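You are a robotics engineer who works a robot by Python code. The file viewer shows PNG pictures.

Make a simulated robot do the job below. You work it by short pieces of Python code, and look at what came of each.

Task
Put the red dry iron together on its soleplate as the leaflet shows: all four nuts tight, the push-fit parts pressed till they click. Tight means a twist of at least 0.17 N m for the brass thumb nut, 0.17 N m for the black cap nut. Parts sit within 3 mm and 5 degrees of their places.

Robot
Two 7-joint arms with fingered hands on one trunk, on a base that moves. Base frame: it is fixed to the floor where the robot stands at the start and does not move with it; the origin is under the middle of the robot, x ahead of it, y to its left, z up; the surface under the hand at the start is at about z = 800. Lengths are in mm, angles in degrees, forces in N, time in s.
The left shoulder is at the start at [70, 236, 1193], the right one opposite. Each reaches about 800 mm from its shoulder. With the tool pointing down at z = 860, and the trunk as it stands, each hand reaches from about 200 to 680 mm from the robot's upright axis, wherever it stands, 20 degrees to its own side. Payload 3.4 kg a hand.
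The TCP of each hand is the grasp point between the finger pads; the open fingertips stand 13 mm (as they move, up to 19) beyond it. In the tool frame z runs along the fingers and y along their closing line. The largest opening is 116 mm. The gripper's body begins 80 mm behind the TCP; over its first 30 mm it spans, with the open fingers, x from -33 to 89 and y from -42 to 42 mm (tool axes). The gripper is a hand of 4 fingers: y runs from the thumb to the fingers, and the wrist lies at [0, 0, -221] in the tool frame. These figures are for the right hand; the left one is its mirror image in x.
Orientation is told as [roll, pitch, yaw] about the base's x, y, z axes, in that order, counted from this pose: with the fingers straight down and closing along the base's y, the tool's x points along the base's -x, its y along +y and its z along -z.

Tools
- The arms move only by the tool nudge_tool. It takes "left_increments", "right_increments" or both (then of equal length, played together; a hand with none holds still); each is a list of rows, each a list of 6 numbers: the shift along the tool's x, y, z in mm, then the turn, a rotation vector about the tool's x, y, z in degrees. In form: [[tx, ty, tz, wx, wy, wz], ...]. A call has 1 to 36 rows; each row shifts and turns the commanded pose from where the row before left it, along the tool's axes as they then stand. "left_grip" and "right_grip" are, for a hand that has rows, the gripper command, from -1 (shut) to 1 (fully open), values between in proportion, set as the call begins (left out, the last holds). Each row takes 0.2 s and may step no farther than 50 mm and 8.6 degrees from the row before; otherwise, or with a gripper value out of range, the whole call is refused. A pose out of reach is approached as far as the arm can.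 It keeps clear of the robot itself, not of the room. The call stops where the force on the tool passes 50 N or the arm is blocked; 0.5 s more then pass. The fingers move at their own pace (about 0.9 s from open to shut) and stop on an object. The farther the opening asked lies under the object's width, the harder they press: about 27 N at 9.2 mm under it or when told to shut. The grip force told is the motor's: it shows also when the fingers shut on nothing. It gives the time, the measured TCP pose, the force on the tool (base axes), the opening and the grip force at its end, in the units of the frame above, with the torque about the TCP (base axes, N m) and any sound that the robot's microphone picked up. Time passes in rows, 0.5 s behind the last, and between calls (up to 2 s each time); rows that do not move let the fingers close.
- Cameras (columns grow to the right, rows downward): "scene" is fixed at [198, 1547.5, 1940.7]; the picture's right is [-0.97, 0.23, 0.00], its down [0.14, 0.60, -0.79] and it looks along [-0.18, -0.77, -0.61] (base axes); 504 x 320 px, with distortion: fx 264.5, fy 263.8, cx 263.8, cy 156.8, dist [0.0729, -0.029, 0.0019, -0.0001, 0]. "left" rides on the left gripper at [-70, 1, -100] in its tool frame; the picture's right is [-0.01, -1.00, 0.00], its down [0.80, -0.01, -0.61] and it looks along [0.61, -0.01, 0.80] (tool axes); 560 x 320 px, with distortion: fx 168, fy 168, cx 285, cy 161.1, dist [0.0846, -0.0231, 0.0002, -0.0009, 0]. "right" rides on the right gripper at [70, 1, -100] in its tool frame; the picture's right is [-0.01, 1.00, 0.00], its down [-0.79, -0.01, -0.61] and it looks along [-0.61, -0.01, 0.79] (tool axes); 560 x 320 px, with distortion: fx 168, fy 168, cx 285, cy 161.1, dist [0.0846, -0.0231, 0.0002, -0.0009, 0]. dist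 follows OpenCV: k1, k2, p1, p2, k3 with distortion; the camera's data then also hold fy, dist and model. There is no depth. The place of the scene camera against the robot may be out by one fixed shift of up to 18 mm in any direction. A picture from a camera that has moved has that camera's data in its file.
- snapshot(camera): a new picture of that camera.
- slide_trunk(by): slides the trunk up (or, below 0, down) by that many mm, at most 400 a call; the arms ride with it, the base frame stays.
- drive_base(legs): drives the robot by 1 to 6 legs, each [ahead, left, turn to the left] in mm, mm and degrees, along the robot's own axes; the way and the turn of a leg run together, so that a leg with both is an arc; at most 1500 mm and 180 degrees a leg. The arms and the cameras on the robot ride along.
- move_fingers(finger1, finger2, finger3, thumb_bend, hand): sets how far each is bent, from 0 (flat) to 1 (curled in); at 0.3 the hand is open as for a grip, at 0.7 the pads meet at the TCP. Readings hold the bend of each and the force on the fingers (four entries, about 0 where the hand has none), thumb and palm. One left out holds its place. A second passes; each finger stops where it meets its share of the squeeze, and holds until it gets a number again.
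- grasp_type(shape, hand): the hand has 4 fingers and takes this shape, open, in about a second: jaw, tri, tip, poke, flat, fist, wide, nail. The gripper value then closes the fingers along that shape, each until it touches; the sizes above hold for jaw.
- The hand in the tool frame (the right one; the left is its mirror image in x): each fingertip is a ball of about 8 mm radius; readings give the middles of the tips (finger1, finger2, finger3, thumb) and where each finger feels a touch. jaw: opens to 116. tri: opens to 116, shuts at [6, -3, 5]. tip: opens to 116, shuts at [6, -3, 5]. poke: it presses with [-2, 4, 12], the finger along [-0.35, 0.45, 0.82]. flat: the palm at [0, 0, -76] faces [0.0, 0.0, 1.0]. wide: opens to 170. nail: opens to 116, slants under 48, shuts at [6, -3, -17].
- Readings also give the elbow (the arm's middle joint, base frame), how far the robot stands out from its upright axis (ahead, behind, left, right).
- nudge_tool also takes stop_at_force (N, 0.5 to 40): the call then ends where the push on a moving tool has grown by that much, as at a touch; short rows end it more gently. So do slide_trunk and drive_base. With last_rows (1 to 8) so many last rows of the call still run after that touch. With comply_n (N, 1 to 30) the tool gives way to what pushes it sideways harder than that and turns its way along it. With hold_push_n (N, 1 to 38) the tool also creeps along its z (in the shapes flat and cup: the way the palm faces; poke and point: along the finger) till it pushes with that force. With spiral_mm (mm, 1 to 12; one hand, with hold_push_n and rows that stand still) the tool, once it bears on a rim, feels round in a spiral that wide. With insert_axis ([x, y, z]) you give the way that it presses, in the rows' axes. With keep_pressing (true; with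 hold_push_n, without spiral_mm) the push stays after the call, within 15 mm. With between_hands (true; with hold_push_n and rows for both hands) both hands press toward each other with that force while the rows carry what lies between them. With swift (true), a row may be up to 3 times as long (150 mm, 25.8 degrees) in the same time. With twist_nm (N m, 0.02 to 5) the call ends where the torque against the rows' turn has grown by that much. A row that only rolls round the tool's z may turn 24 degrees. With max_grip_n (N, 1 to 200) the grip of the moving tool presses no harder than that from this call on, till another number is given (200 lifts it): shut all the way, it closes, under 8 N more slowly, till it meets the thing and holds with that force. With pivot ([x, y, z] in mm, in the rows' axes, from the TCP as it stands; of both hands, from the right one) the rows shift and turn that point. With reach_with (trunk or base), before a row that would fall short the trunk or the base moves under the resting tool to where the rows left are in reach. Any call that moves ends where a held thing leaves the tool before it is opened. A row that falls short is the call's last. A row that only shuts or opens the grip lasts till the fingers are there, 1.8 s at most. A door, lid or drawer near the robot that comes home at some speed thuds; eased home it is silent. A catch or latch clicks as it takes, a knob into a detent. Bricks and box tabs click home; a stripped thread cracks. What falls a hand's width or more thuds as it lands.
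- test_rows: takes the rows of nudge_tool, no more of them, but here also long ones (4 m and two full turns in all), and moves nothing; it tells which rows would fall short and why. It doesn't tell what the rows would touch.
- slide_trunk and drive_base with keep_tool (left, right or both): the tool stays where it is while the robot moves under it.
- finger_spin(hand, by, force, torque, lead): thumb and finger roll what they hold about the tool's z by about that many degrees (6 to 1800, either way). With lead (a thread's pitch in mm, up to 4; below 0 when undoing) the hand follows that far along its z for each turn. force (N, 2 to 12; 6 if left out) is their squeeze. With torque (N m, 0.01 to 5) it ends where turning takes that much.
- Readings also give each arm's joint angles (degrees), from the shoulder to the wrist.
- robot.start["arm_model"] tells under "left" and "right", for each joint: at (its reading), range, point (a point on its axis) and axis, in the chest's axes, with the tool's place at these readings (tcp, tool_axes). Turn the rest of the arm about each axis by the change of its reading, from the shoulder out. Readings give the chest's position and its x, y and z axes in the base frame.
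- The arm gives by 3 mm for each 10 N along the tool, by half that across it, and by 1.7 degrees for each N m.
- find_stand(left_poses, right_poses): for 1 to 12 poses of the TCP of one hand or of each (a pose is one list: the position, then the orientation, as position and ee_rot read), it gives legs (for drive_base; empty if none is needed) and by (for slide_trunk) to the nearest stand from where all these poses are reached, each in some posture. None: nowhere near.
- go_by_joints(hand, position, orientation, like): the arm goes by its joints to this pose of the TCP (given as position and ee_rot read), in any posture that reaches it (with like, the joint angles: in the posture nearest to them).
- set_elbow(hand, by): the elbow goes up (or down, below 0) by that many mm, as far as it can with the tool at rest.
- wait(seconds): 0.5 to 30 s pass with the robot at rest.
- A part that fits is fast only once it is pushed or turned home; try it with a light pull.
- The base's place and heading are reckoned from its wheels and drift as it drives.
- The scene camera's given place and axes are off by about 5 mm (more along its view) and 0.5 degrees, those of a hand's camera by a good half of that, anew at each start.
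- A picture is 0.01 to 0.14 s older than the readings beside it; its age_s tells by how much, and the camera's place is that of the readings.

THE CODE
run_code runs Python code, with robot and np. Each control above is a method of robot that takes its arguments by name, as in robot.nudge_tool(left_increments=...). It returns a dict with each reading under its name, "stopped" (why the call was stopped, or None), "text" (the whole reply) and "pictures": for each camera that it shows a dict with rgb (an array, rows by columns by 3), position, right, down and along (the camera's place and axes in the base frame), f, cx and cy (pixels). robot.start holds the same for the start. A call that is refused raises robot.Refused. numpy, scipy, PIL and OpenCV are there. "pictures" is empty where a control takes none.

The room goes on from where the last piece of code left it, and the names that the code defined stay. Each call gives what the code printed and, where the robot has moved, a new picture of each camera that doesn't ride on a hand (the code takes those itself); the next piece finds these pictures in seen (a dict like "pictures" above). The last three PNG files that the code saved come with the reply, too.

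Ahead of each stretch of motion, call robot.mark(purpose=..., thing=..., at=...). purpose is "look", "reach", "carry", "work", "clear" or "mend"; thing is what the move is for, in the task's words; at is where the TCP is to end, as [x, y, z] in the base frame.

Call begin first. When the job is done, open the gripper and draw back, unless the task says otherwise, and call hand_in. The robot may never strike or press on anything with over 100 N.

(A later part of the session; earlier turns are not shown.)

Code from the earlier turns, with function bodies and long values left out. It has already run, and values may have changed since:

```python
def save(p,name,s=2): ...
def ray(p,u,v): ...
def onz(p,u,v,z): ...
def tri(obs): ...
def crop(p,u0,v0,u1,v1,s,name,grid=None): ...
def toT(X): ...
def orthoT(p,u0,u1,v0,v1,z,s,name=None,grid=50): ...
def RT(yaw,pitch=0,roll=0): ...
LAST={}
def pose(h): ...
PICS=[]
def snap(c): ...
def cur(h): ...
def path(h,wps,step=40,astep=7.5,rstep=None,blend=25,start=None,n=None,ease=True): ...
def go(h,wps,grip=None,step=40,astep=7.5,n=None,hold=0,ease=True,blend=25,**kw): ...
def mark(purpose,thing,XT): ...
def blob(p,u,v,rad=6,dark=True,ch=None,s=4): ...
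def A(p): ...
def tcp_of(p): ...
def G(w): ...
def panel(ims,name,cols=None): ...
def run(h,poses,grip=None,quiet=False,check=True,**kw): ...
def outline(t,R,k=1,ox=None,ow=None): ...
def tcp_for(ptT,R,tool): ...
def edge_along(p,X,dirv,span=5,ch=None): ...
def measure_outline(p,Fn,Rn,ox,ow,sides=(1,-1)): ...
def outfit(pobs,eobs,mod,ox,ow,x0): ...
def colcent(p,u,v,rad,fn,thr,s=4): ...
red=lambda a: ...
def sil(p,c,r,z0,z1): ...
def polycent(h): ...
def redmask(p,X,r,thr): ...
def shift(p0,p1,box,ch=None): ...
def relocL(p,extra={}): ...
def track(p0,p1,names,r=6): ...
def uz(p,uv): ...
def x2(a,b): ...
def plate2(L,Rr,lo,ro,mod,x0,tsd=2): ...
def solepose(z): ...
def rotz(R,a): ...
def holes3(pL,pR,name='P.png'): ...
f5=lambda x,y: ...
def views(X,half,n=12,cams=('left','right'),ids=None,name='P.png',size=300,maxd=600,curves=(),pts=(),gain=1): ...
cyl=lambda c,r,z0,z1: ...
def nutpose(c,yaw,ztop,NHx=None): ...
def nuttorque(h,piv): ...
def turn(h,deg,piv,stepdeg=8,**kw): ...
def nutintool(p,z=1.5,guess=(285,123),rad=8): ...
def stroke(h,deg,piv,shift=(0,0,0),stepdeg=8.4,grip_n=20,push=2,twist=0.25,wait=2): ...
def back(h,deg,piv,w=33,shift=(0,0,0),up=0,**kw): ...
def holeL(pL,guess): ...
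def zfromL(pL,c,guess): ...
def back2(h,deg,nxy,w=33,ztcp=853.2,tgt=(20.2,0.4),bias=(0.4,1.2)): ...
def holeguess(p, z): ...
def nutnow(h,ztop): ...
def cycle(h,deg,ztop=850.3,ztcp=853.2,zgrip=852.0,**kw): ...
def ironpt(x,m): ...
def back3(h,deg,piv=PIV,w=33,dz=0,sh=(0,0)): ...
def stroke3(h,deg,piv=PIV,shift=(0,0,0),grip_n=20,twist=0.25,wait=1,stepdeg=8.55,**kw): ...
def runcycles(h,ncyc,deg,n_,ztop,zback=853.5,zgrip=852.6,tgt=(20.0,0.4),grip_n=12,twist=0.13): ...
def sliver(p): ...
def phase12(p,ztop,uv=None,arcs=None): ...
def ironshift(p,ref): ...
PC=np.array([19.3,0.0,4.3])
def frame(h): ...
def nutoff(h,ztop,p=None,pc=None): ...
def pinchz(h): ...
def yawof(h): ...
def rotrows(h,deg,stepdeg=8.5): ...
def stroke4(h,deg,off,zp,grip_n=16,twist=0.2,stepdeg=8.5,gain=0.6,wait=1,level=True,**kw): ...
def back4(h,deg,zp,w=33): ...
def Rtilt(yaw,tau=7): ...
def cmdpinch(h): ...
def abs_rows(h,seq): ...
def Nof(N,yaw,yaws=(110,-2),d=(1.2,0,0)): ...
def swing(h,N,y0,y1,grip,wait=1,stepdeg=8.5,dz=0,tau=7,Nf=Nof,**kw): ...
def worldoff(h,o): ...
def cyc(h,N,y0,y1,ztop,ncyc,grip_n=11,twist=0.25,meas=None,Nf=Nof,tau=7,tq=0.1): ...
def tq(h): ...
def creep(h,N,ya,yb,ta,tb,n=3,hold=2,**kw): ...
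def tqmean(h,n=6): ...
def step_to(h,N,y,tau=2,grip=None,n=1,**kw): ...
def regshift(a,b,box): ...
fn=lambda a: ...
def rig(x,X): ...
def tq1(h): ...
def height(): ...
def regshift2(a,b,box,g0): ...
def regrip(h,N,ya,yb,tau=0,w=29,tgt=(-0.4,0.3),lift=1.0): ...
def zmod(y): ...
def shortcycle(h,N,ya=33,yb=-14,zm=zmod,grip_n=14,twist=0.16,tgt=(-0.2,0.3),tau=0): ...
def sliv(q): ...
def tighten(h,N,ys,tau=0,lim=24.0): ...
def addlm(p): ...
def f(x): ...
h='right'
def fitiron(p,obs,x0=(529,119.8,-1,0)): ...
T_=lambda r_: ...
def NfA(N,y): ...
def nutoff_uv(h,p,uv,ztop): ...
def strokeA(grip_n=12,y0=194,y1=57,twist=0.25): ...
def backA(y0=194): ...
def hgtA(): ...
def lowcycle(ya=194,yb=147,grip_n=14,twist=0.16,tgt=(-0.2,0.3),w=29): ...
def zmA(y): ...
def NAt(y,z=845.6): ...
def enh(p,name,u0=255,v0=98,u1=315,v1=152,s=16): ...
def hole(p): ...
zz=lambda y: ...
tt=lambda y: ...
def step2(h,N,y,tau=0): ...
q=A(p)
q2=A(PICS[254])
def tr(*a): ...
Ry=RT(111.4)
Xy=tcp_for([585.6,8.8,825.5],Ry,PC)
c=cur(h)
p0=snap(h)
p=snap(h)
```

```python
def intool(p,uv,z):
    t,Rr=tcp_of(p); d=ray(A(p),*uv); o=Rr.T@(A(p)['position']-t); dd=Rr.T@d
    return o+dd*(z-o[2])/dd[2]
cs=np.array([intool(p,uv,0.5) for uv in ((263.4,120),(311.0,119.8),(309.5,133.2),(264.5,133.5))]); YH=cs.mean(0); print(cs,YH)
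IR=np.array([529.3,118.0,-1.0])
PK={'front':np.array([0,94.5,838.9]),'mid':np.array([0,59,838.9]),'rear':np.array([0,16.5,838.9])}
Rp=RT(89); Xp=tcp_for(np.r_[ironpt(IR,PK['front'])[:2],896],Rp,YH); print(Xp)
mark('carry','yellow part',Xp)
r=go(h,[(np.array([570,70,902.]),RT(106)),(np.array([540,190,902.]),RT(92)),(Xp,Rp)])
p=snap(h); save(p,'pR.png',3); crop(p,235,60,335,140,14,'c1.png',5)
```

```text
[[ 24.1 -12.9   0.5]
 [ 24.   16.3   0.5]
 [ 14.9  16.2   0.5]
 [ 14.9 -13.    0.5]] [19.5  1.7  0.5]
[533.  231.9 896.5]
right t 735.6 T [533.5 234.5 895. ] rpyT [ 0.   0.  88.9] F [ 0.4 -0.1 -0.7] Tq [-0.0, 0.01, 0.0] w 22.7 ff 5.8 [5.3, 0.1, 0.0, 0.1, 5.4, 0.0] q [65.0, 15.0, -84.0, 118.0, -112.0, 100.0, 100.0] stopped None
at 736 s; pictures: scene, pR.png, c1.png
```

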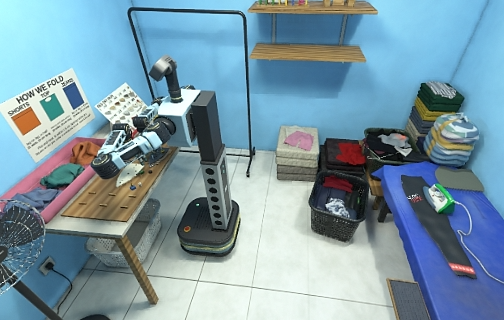

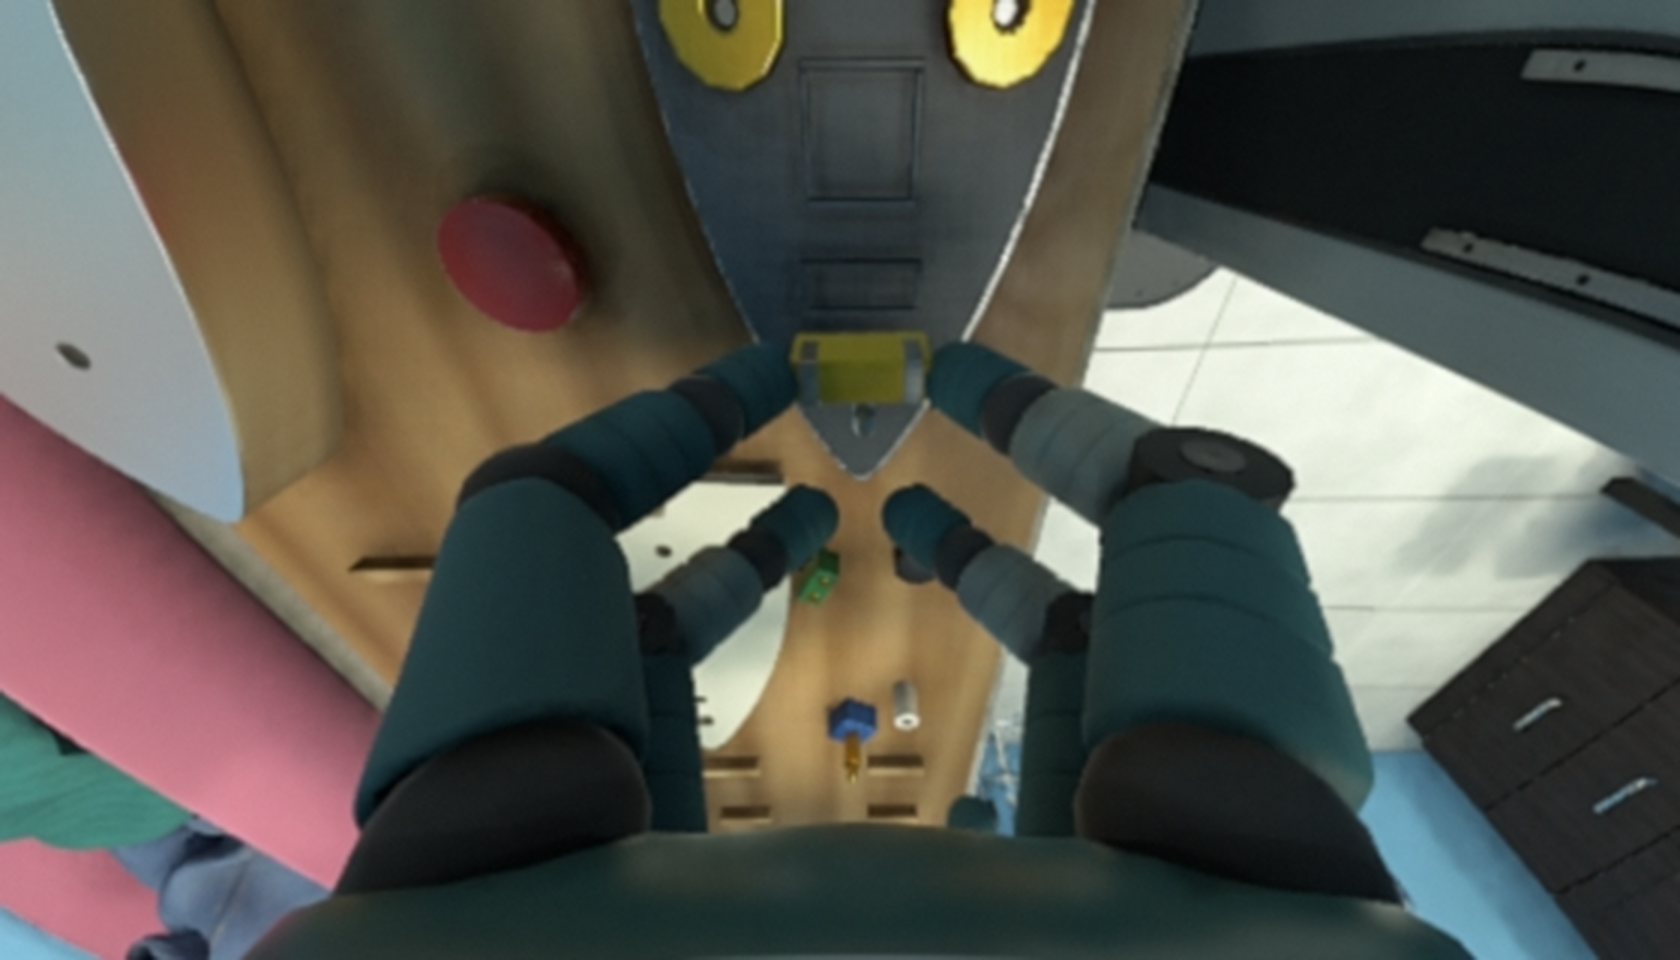

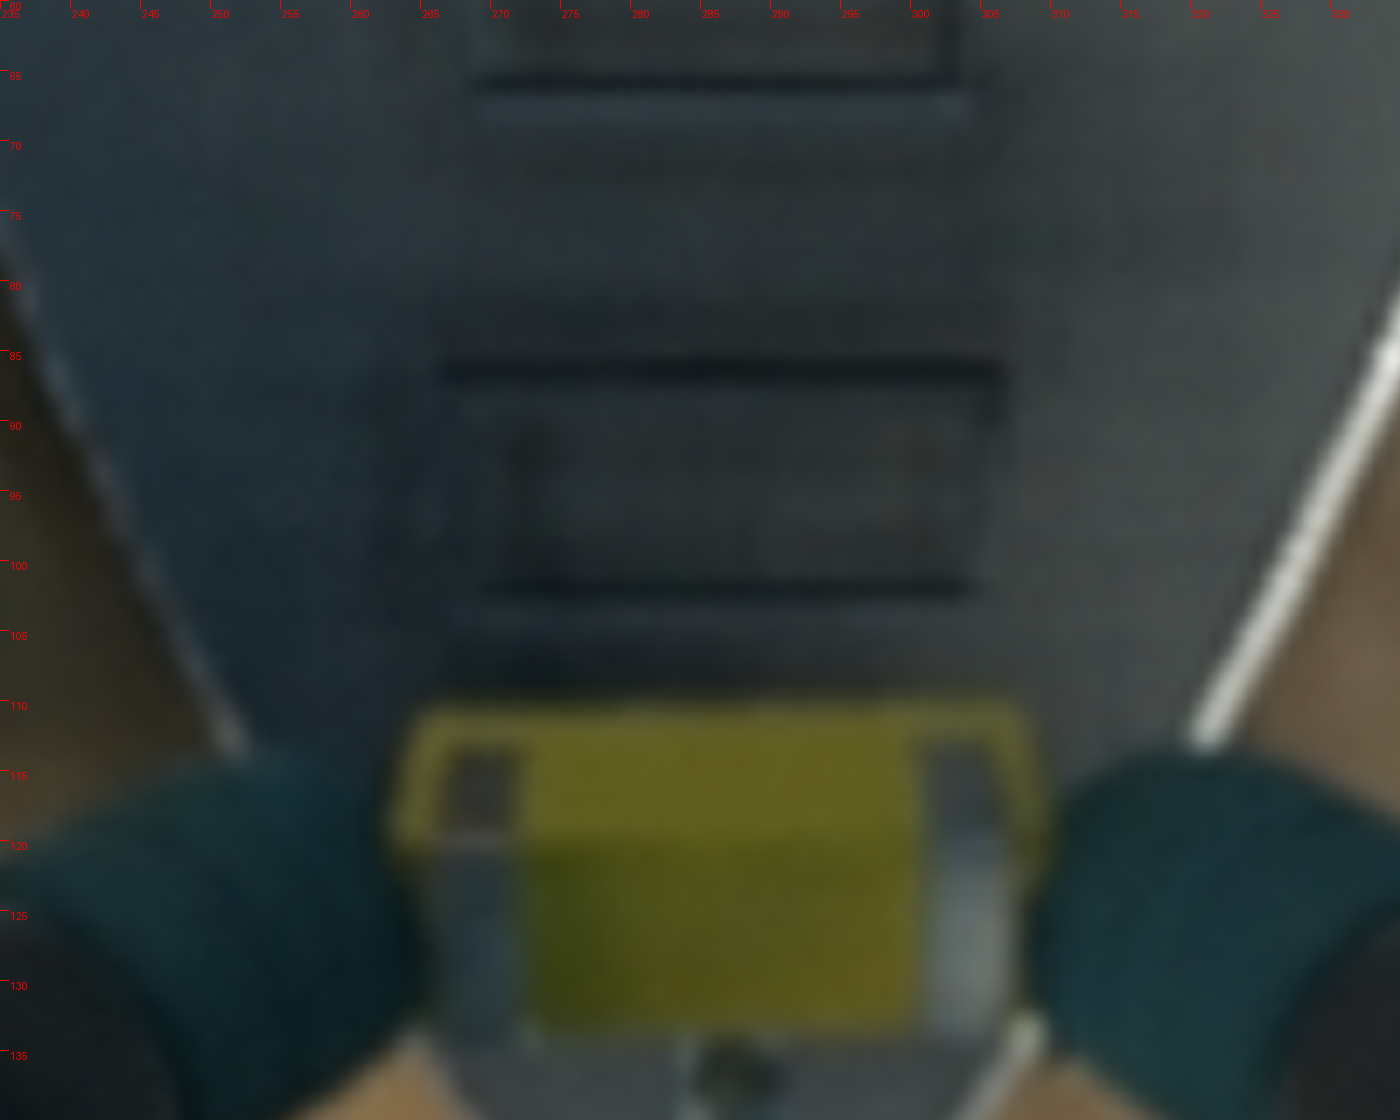

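```python
q=A(p); t,R=tcp_of(p)
W=lambda uv,z: toT(onz(q,*uv,z))
a,b=W((266,87.4),838.9),W((307.2,87.3),838.9); c,d=W((269.3,102.9),838.9),W((304.4,102.9),838.9); print(a,b,c,d)
e,f_=W((269,66.5),838.9),W((303.8,66.4),838.9); print('mid front inner',e,f_)
nA,nB=W(blob(p,335,4,5,dark=False),845.3),W(blob(p,241,4,5,dark=False),845.3); print('studs',nA,nB)
cs=np.array([intool(p,uv,0.5) for uv in ((262.6,120.3),(310.2,120),(308.8,133.7),(264,134))]); YH=cs.mean(0); print(YH,toT(t+R@YH))
bf=np.array([intool(p,uv,18.5) for uv in ((265.2,110.4),(308.2,110.0))]); print(bf,[toT(t+R@x_) for x_ in bf])
print('F tip',W((287.5,137.5),878.8))
```

```text
[549.4 203.8 838.9] [514.3 204.6 838.9] [547.8 216.8 838.9] [516.  217.6 838.9]
mid front inner [545.5 188.6 838.9] [517.9 189.3 838.9]
studs [501.  155.1 845.3] [559.2 153.8 845.3]
[19.2  1.2  0.5] [532.6 213.5 895.3]
[[ 23.2 -13.5  18.5]
 [ 23.3  16.6  18.5]] [array([547.2, 209.2, 877.3]), array([517.2, 209.7, 877.3])]
F tip [532.  230.1 878.8]
at 736 s; pictures: none, as the robot has not moved
```

```python
XT=toT(cur(h)[0]); Rp=RT(88.7); X1=XT+[-0.5,-2.0,-35]
mark('carry','yellow part',X1+[0,0,-7])
r=go(h,[(XT+[-0.5,-2.0,-8],Rp),(X1,Rp,10)])
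p=snap(h); crop(p,235,70,335,150,14,'c1.png',5)
```

```text
right t 737.1 T [533.8 231.8 862.6] rpyT [ 0.2  0.1 88.7] F [ 1.1 -0.1 -0.3] Tq [0.0, -0.01, 0.01] w 21.2 ff 1.8 [2.9, 0.0, 0.1, 0.0, 2.8, 0.1] q [62.0, 16.0, -88.0, 116.0, -117.0, 96.0, 99.0] stopped None
at 737 s; pictures: scene, c1.png
```

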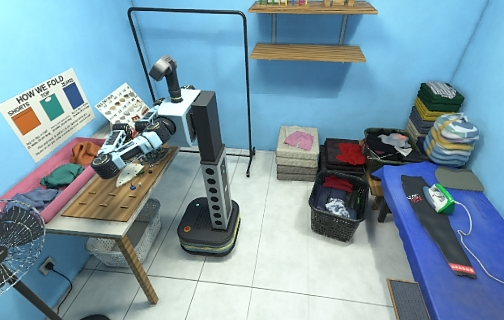

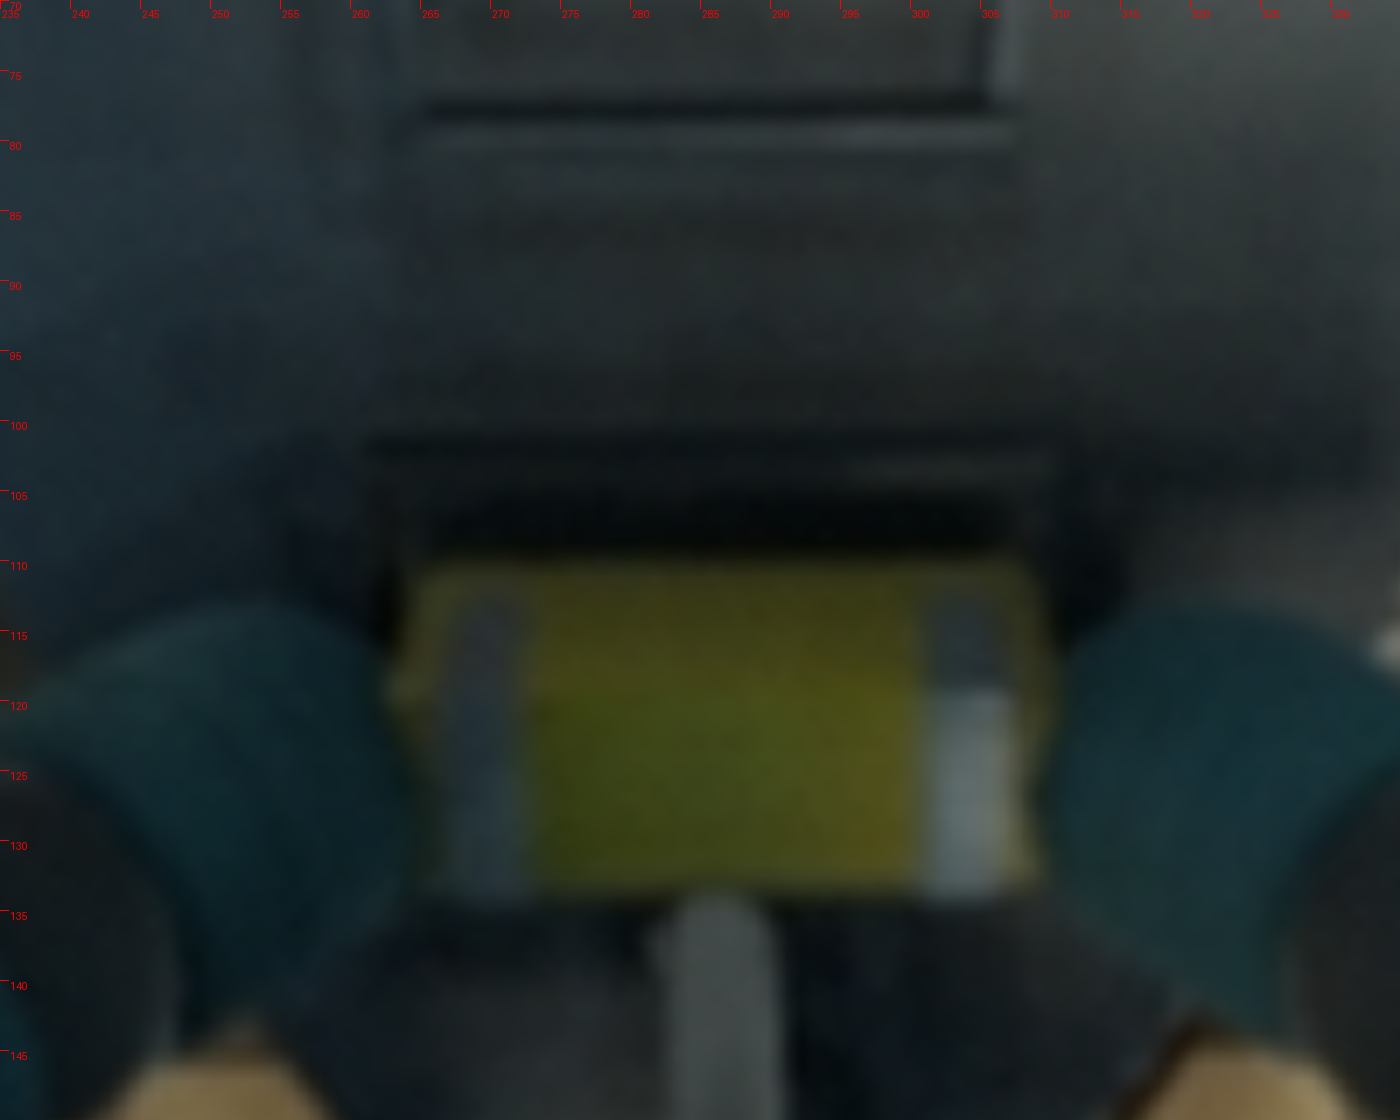

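```python
q=A(p); t,R=tcp_of(p)
print('inner rear',W((264.5,105.3),838.9),W((307.5,104.7),838.9),'outer',W((260.8,102.9),838.9),W((310.6,102.3),838.9))
bf=np.array([intool(p,uv,18.5) for uv in ((264.6,110.3),(308.0,109.9))]); print([toT(t+R@x_) for x_ in bf])
```

```text
inner rear [545.8 207.1 838.9] [515.1 207.8 838.9] outer [548.2 205.4 838.9] [513.  206.2 838.9]
[array([545.5, 209. , 843.5]), array([515.2, 209.7, 843.6])]
at 737 s; pictures: none, as the robot has not moved
```

```python
XT=toT(cur(h)[0]); 
r=go(h,[(XT+[0.1,-0.9,-1.5],Rp),(XT+[0.1,-0.9,-8.3],Rp)],n=5,ease=False,stop_at_force=2.0)
p=snap(h); crop(p,235,70,335,150,14,'c1.png',5)
```

```text
right t 739.0 T [533.7 231.  853.4] rpyT [ 0.1  0.1 88.7] F [2.1 1.7 2. ] Tq [0.0, -0.03, 0.04] w 23.4 ff 4.1 [3.9, 0.1, 0.0, 0.0, 5.3, 0.2] q [62.0, 16.0, -89.0, 116.0, -118.0, 96.0, 99.0] stopped stopped in row 5 (right hand): the force on the tool changed by as much as was asked; the commanded pose now lies on the row's line, as far along as the tool got
  | heard: snap
at 739 s; pictures: scene, c1.png
```

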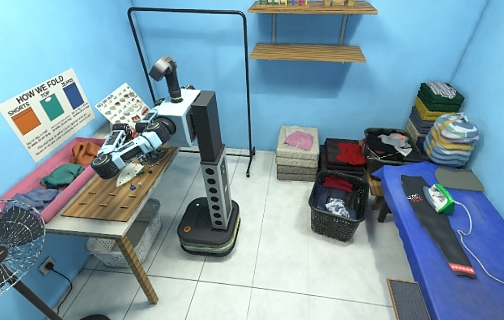

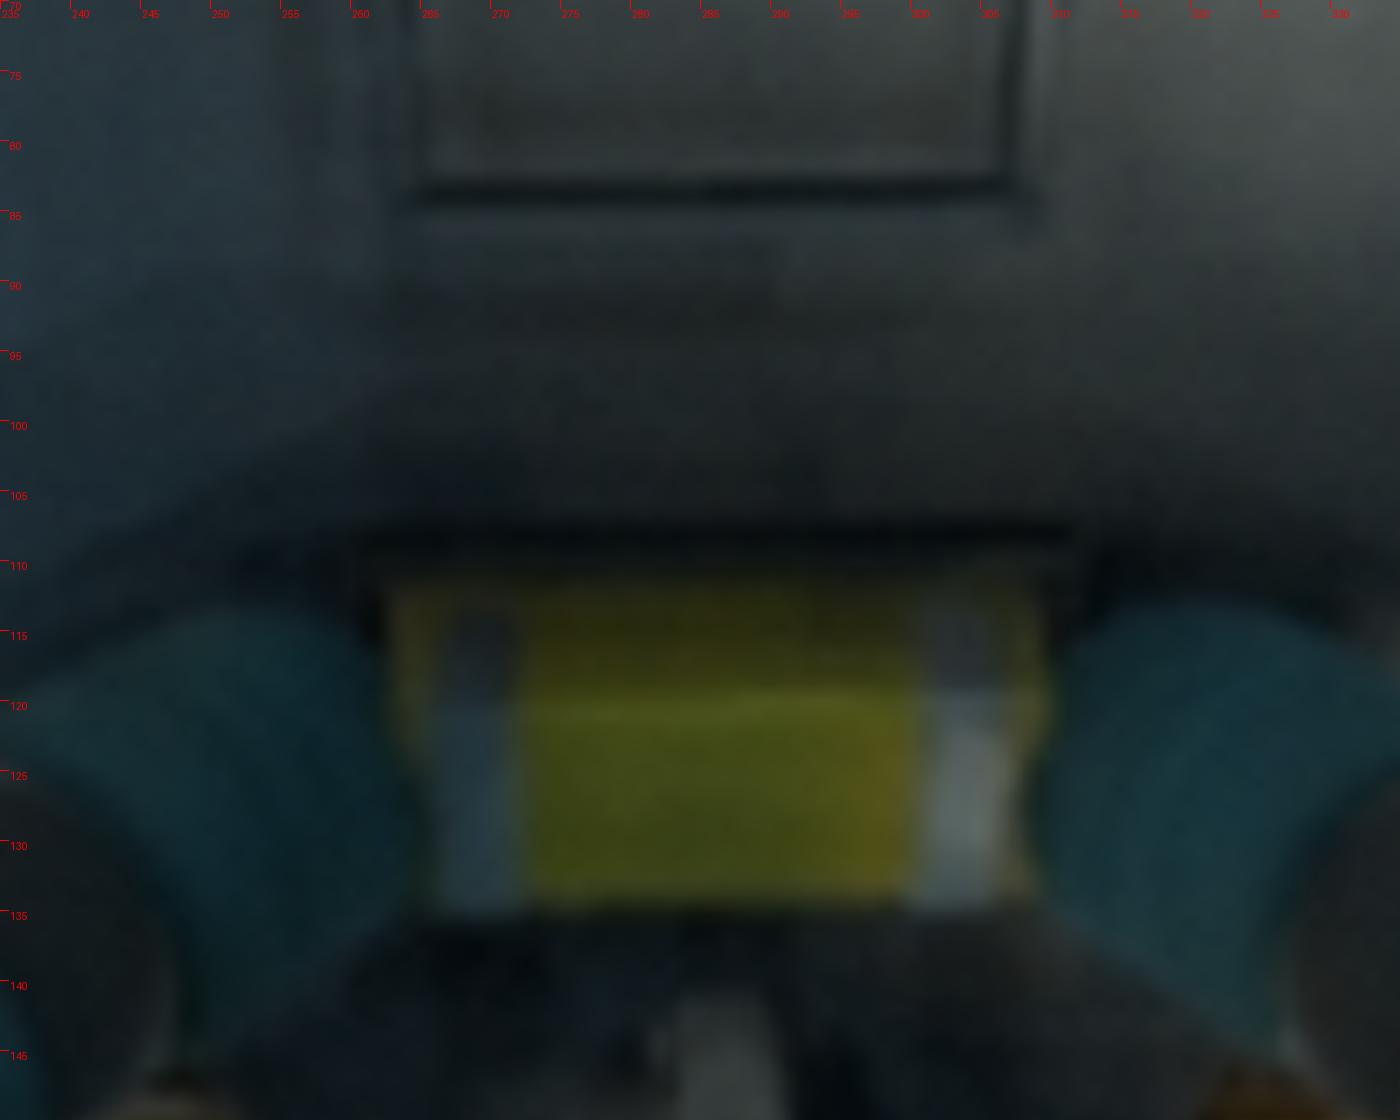

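```python
XT=toT(cur(h)[0])
mark('work','yellow part',XT+[0,0,2])
r=go(h,[(XT+[0,0,2.2],Rp)],n=2,hold=2,ease=False)
print(toT(LAST[h+'_mean force']))
p2=snap(h); panel([crop(x_,245,90,325,145,11,None,5) for x_ in (p,p2)],'c1.png',2)
```

```text
right t 740.4 T [534.3 230.3 855. ] rpyT [-0.3  0.  88.6] F [ 0.4  1.2 -1. ] Tq [0.06, -0.01, -0.01] w 24.0 ff 4.8 [1.7, 0.0, 0.0, 0.1, 2.1, 0.0] q [62.0, 16.0, -89.0, 116.0, -118.0, 96.0, 99.0] stopped None
[ 0.4  1.1 -1.7]
at 740 s; pictures: scene, c1.png
```

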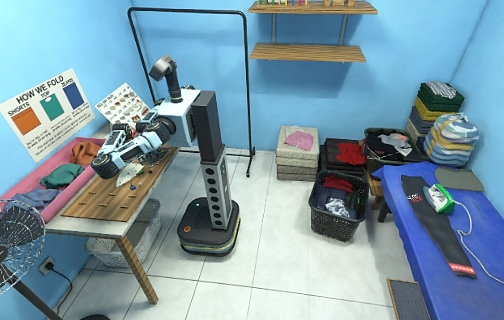

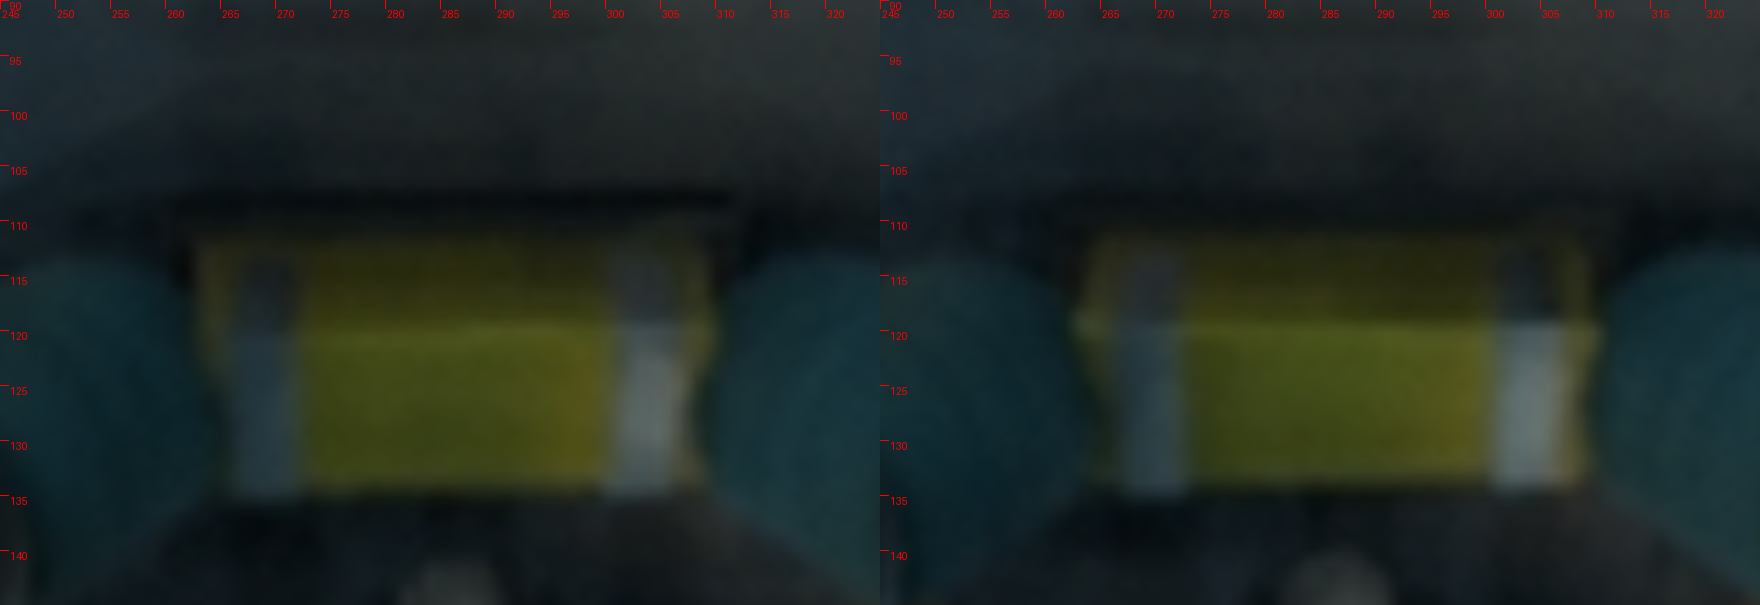

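```python
XT=toT(cur(h)[0])
mark('clear','yellow part',XT+[0,0,48])
ps=path(h,[(XT+[0,0,48],Rp,15)])
r=run(h,[cur(h)]+ps,grip=G(38))
pYf=snap(h)
Rs=RT(90); Xs=tcp_for([627.5,-44,885],Rs,PC)
mark('reach','white spacer',Xs)
r=go(h,[(np.array([560,150,908.]),Rs),(Xs,Rs)],grip=G(28))
pS=snap(h); pL=snap('left'); save(pS,'pR.png',3); save(pL,'pL.png',3); save(pYf,'c1.png',3)
```

```text
right t 742.8 T [533.2 230.2 902.8] rpyT [-0.3  0.  88.6] F [-0.3 -0.4 -0.5] Tq [0.04, -0.02, -0.01] w 37.6 ff 0.2 [0.0, 0.0, 0.1, 0.1, 0.0, 0.0] q [67.0, 16.0, -85.0, 119.0, -111.0, 100.0, 102.0] stopped None
right t 745.0 T [628.6 -23.6 888.7] rpyT [ 0.   0.  89.8] F [-0.9  0.4 -0.2] Tq [0.01, 0.01, 0.0] w 28.3 ff 0.1 [0.0, 0.0, 0.1, 0.0, 0.0, 0.0] q [64.0, 65.0, -77.0, 123.0, -105.0, 87.0, 57.0] stopped None
at 745 s; pictures: scene, pR.png, pL.png, c1.png
```

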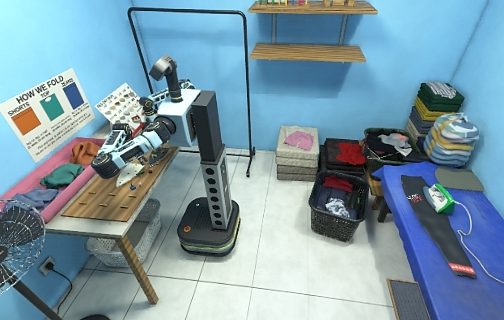

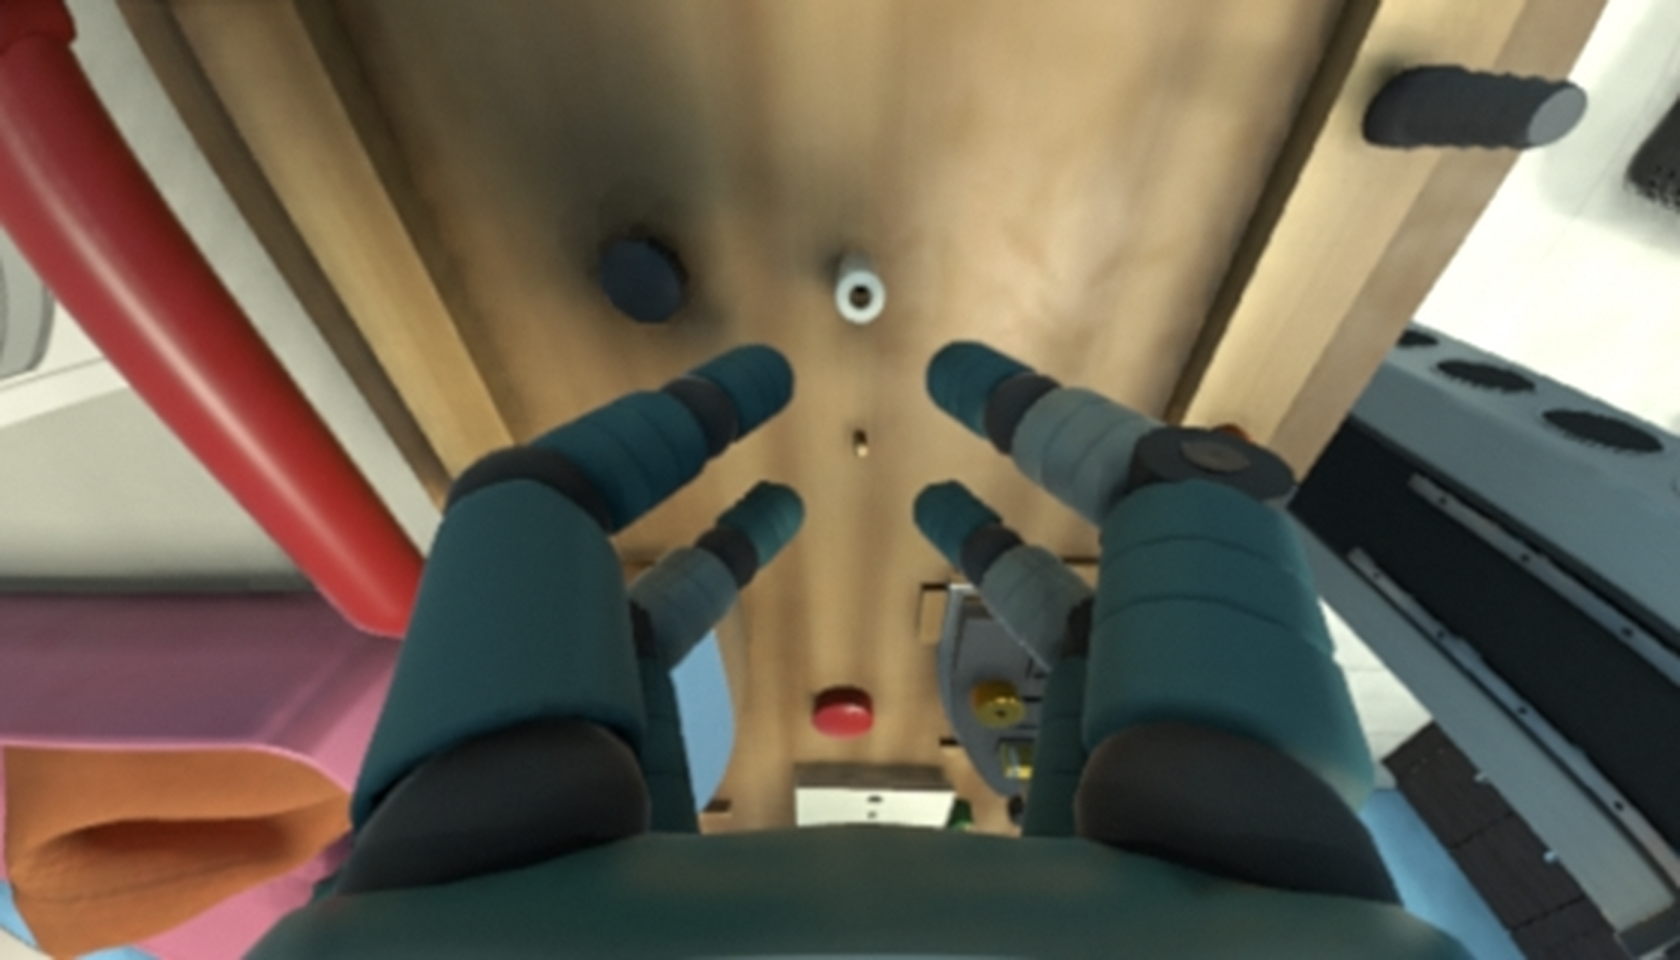

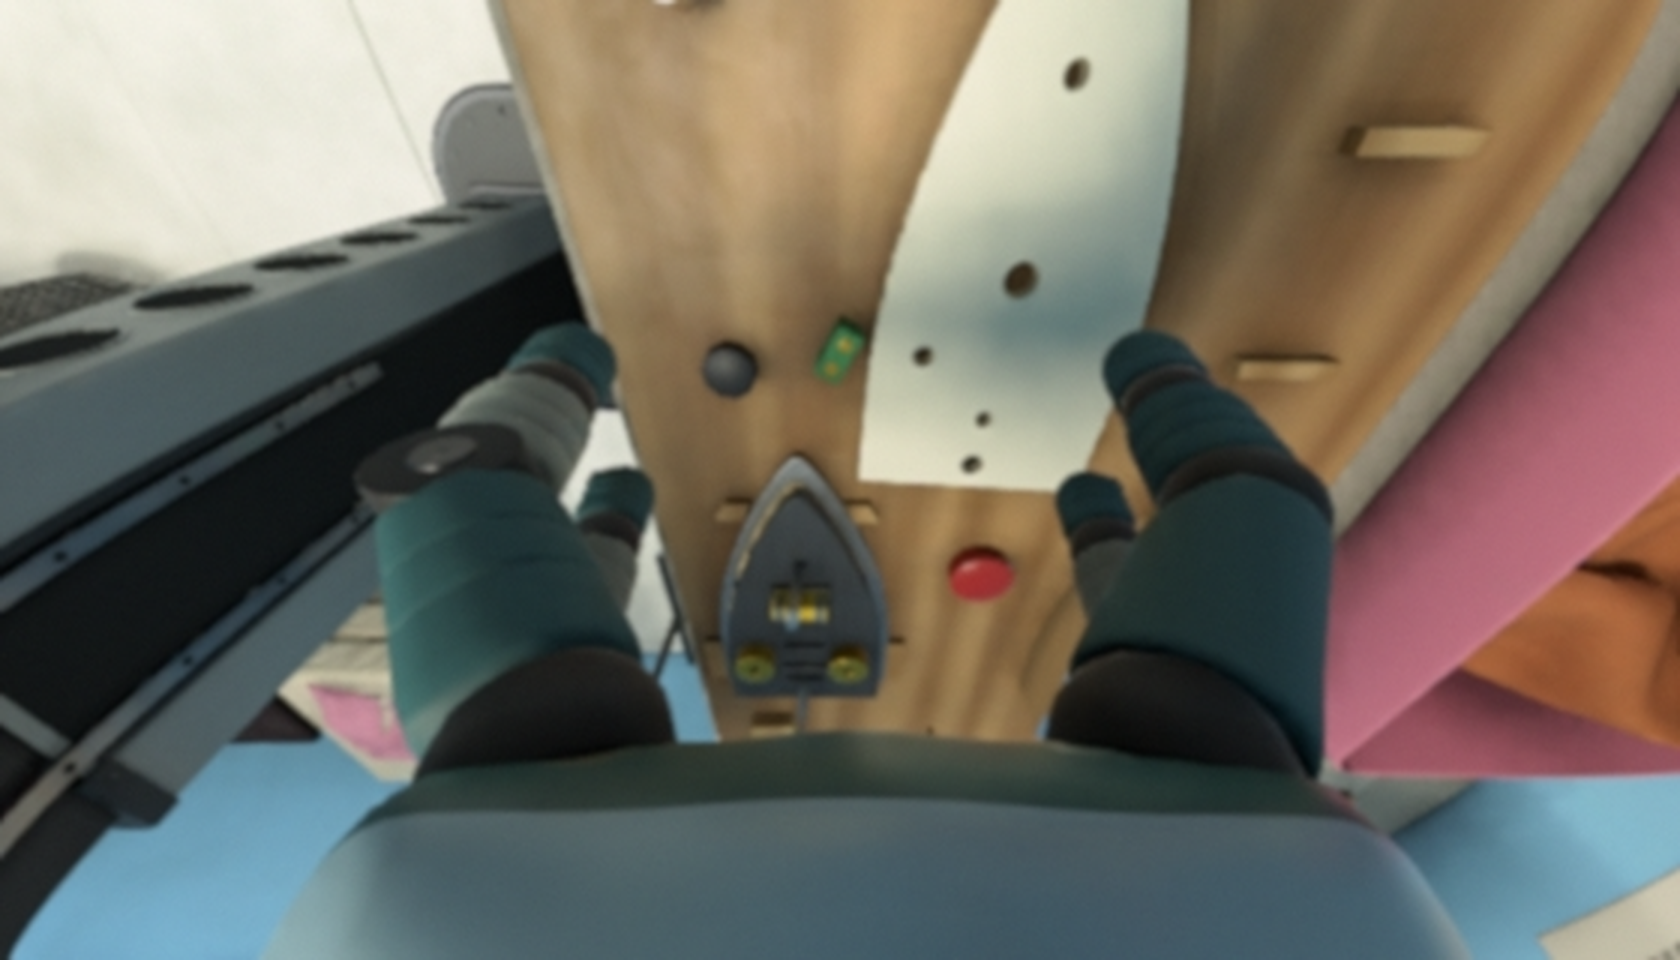

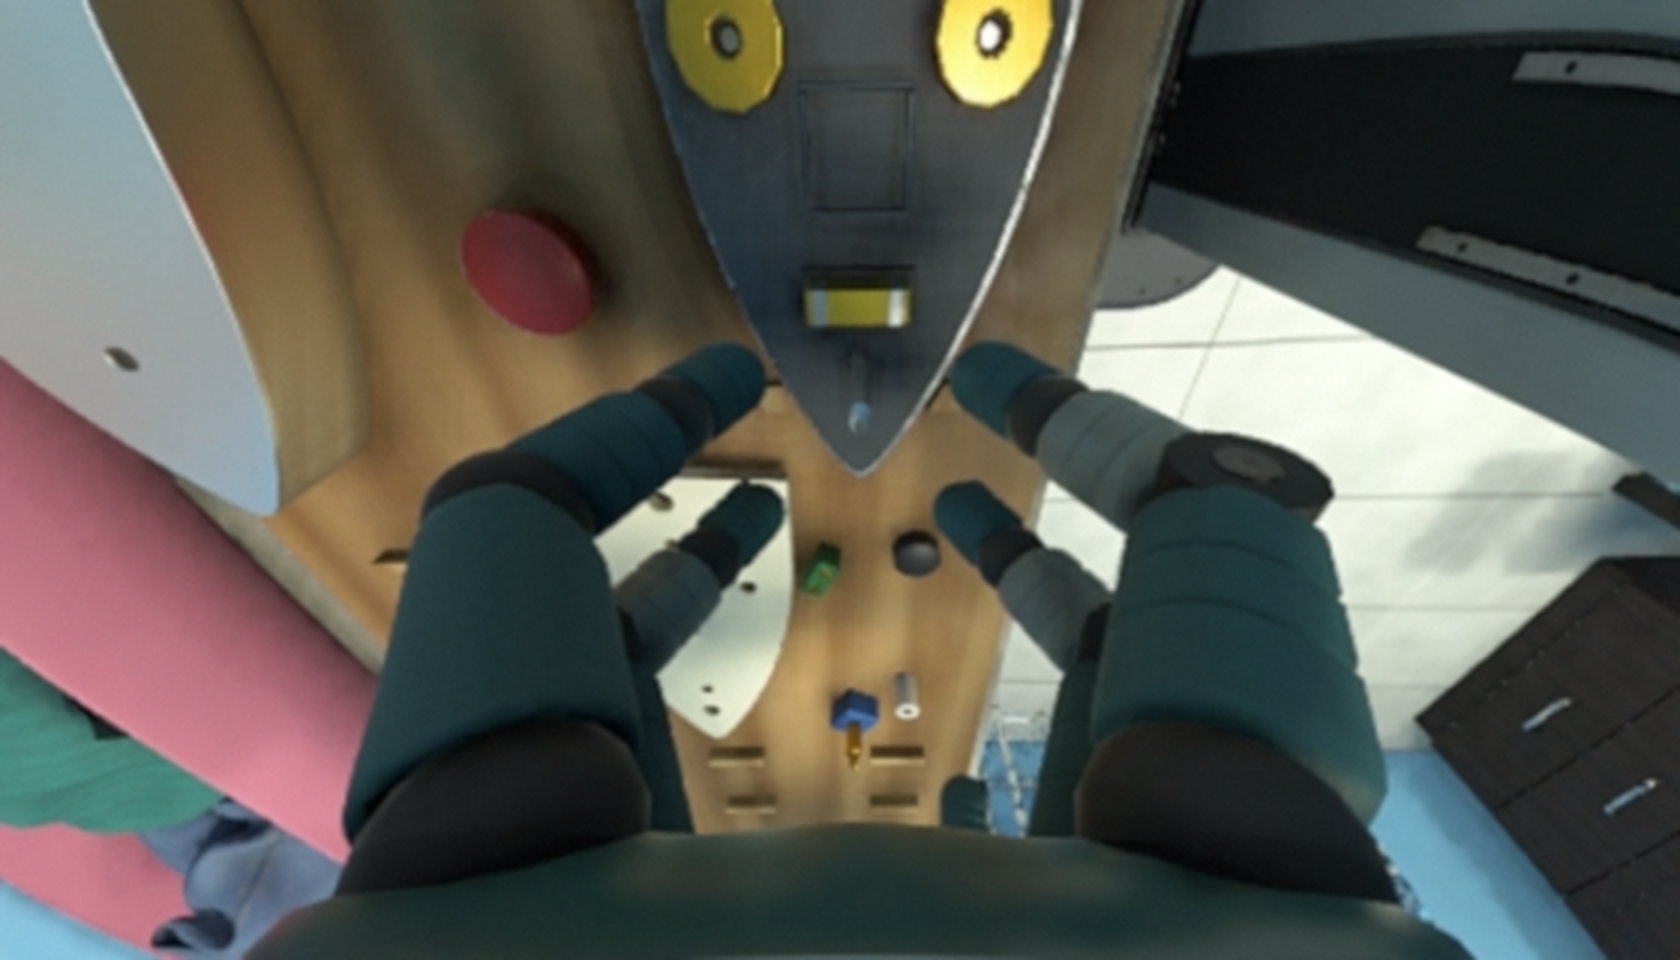

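```python
orthoT(A(pL),480,620,300,430,830,8,'c1.png',10)
panel([crop(pL,262,98,298,134,22,None,5),crop(pYf,256,170,292,206,22,None,5)],'c2.png',2)
```

```text
at 745 s; pictures: c1.png, c2.png
```

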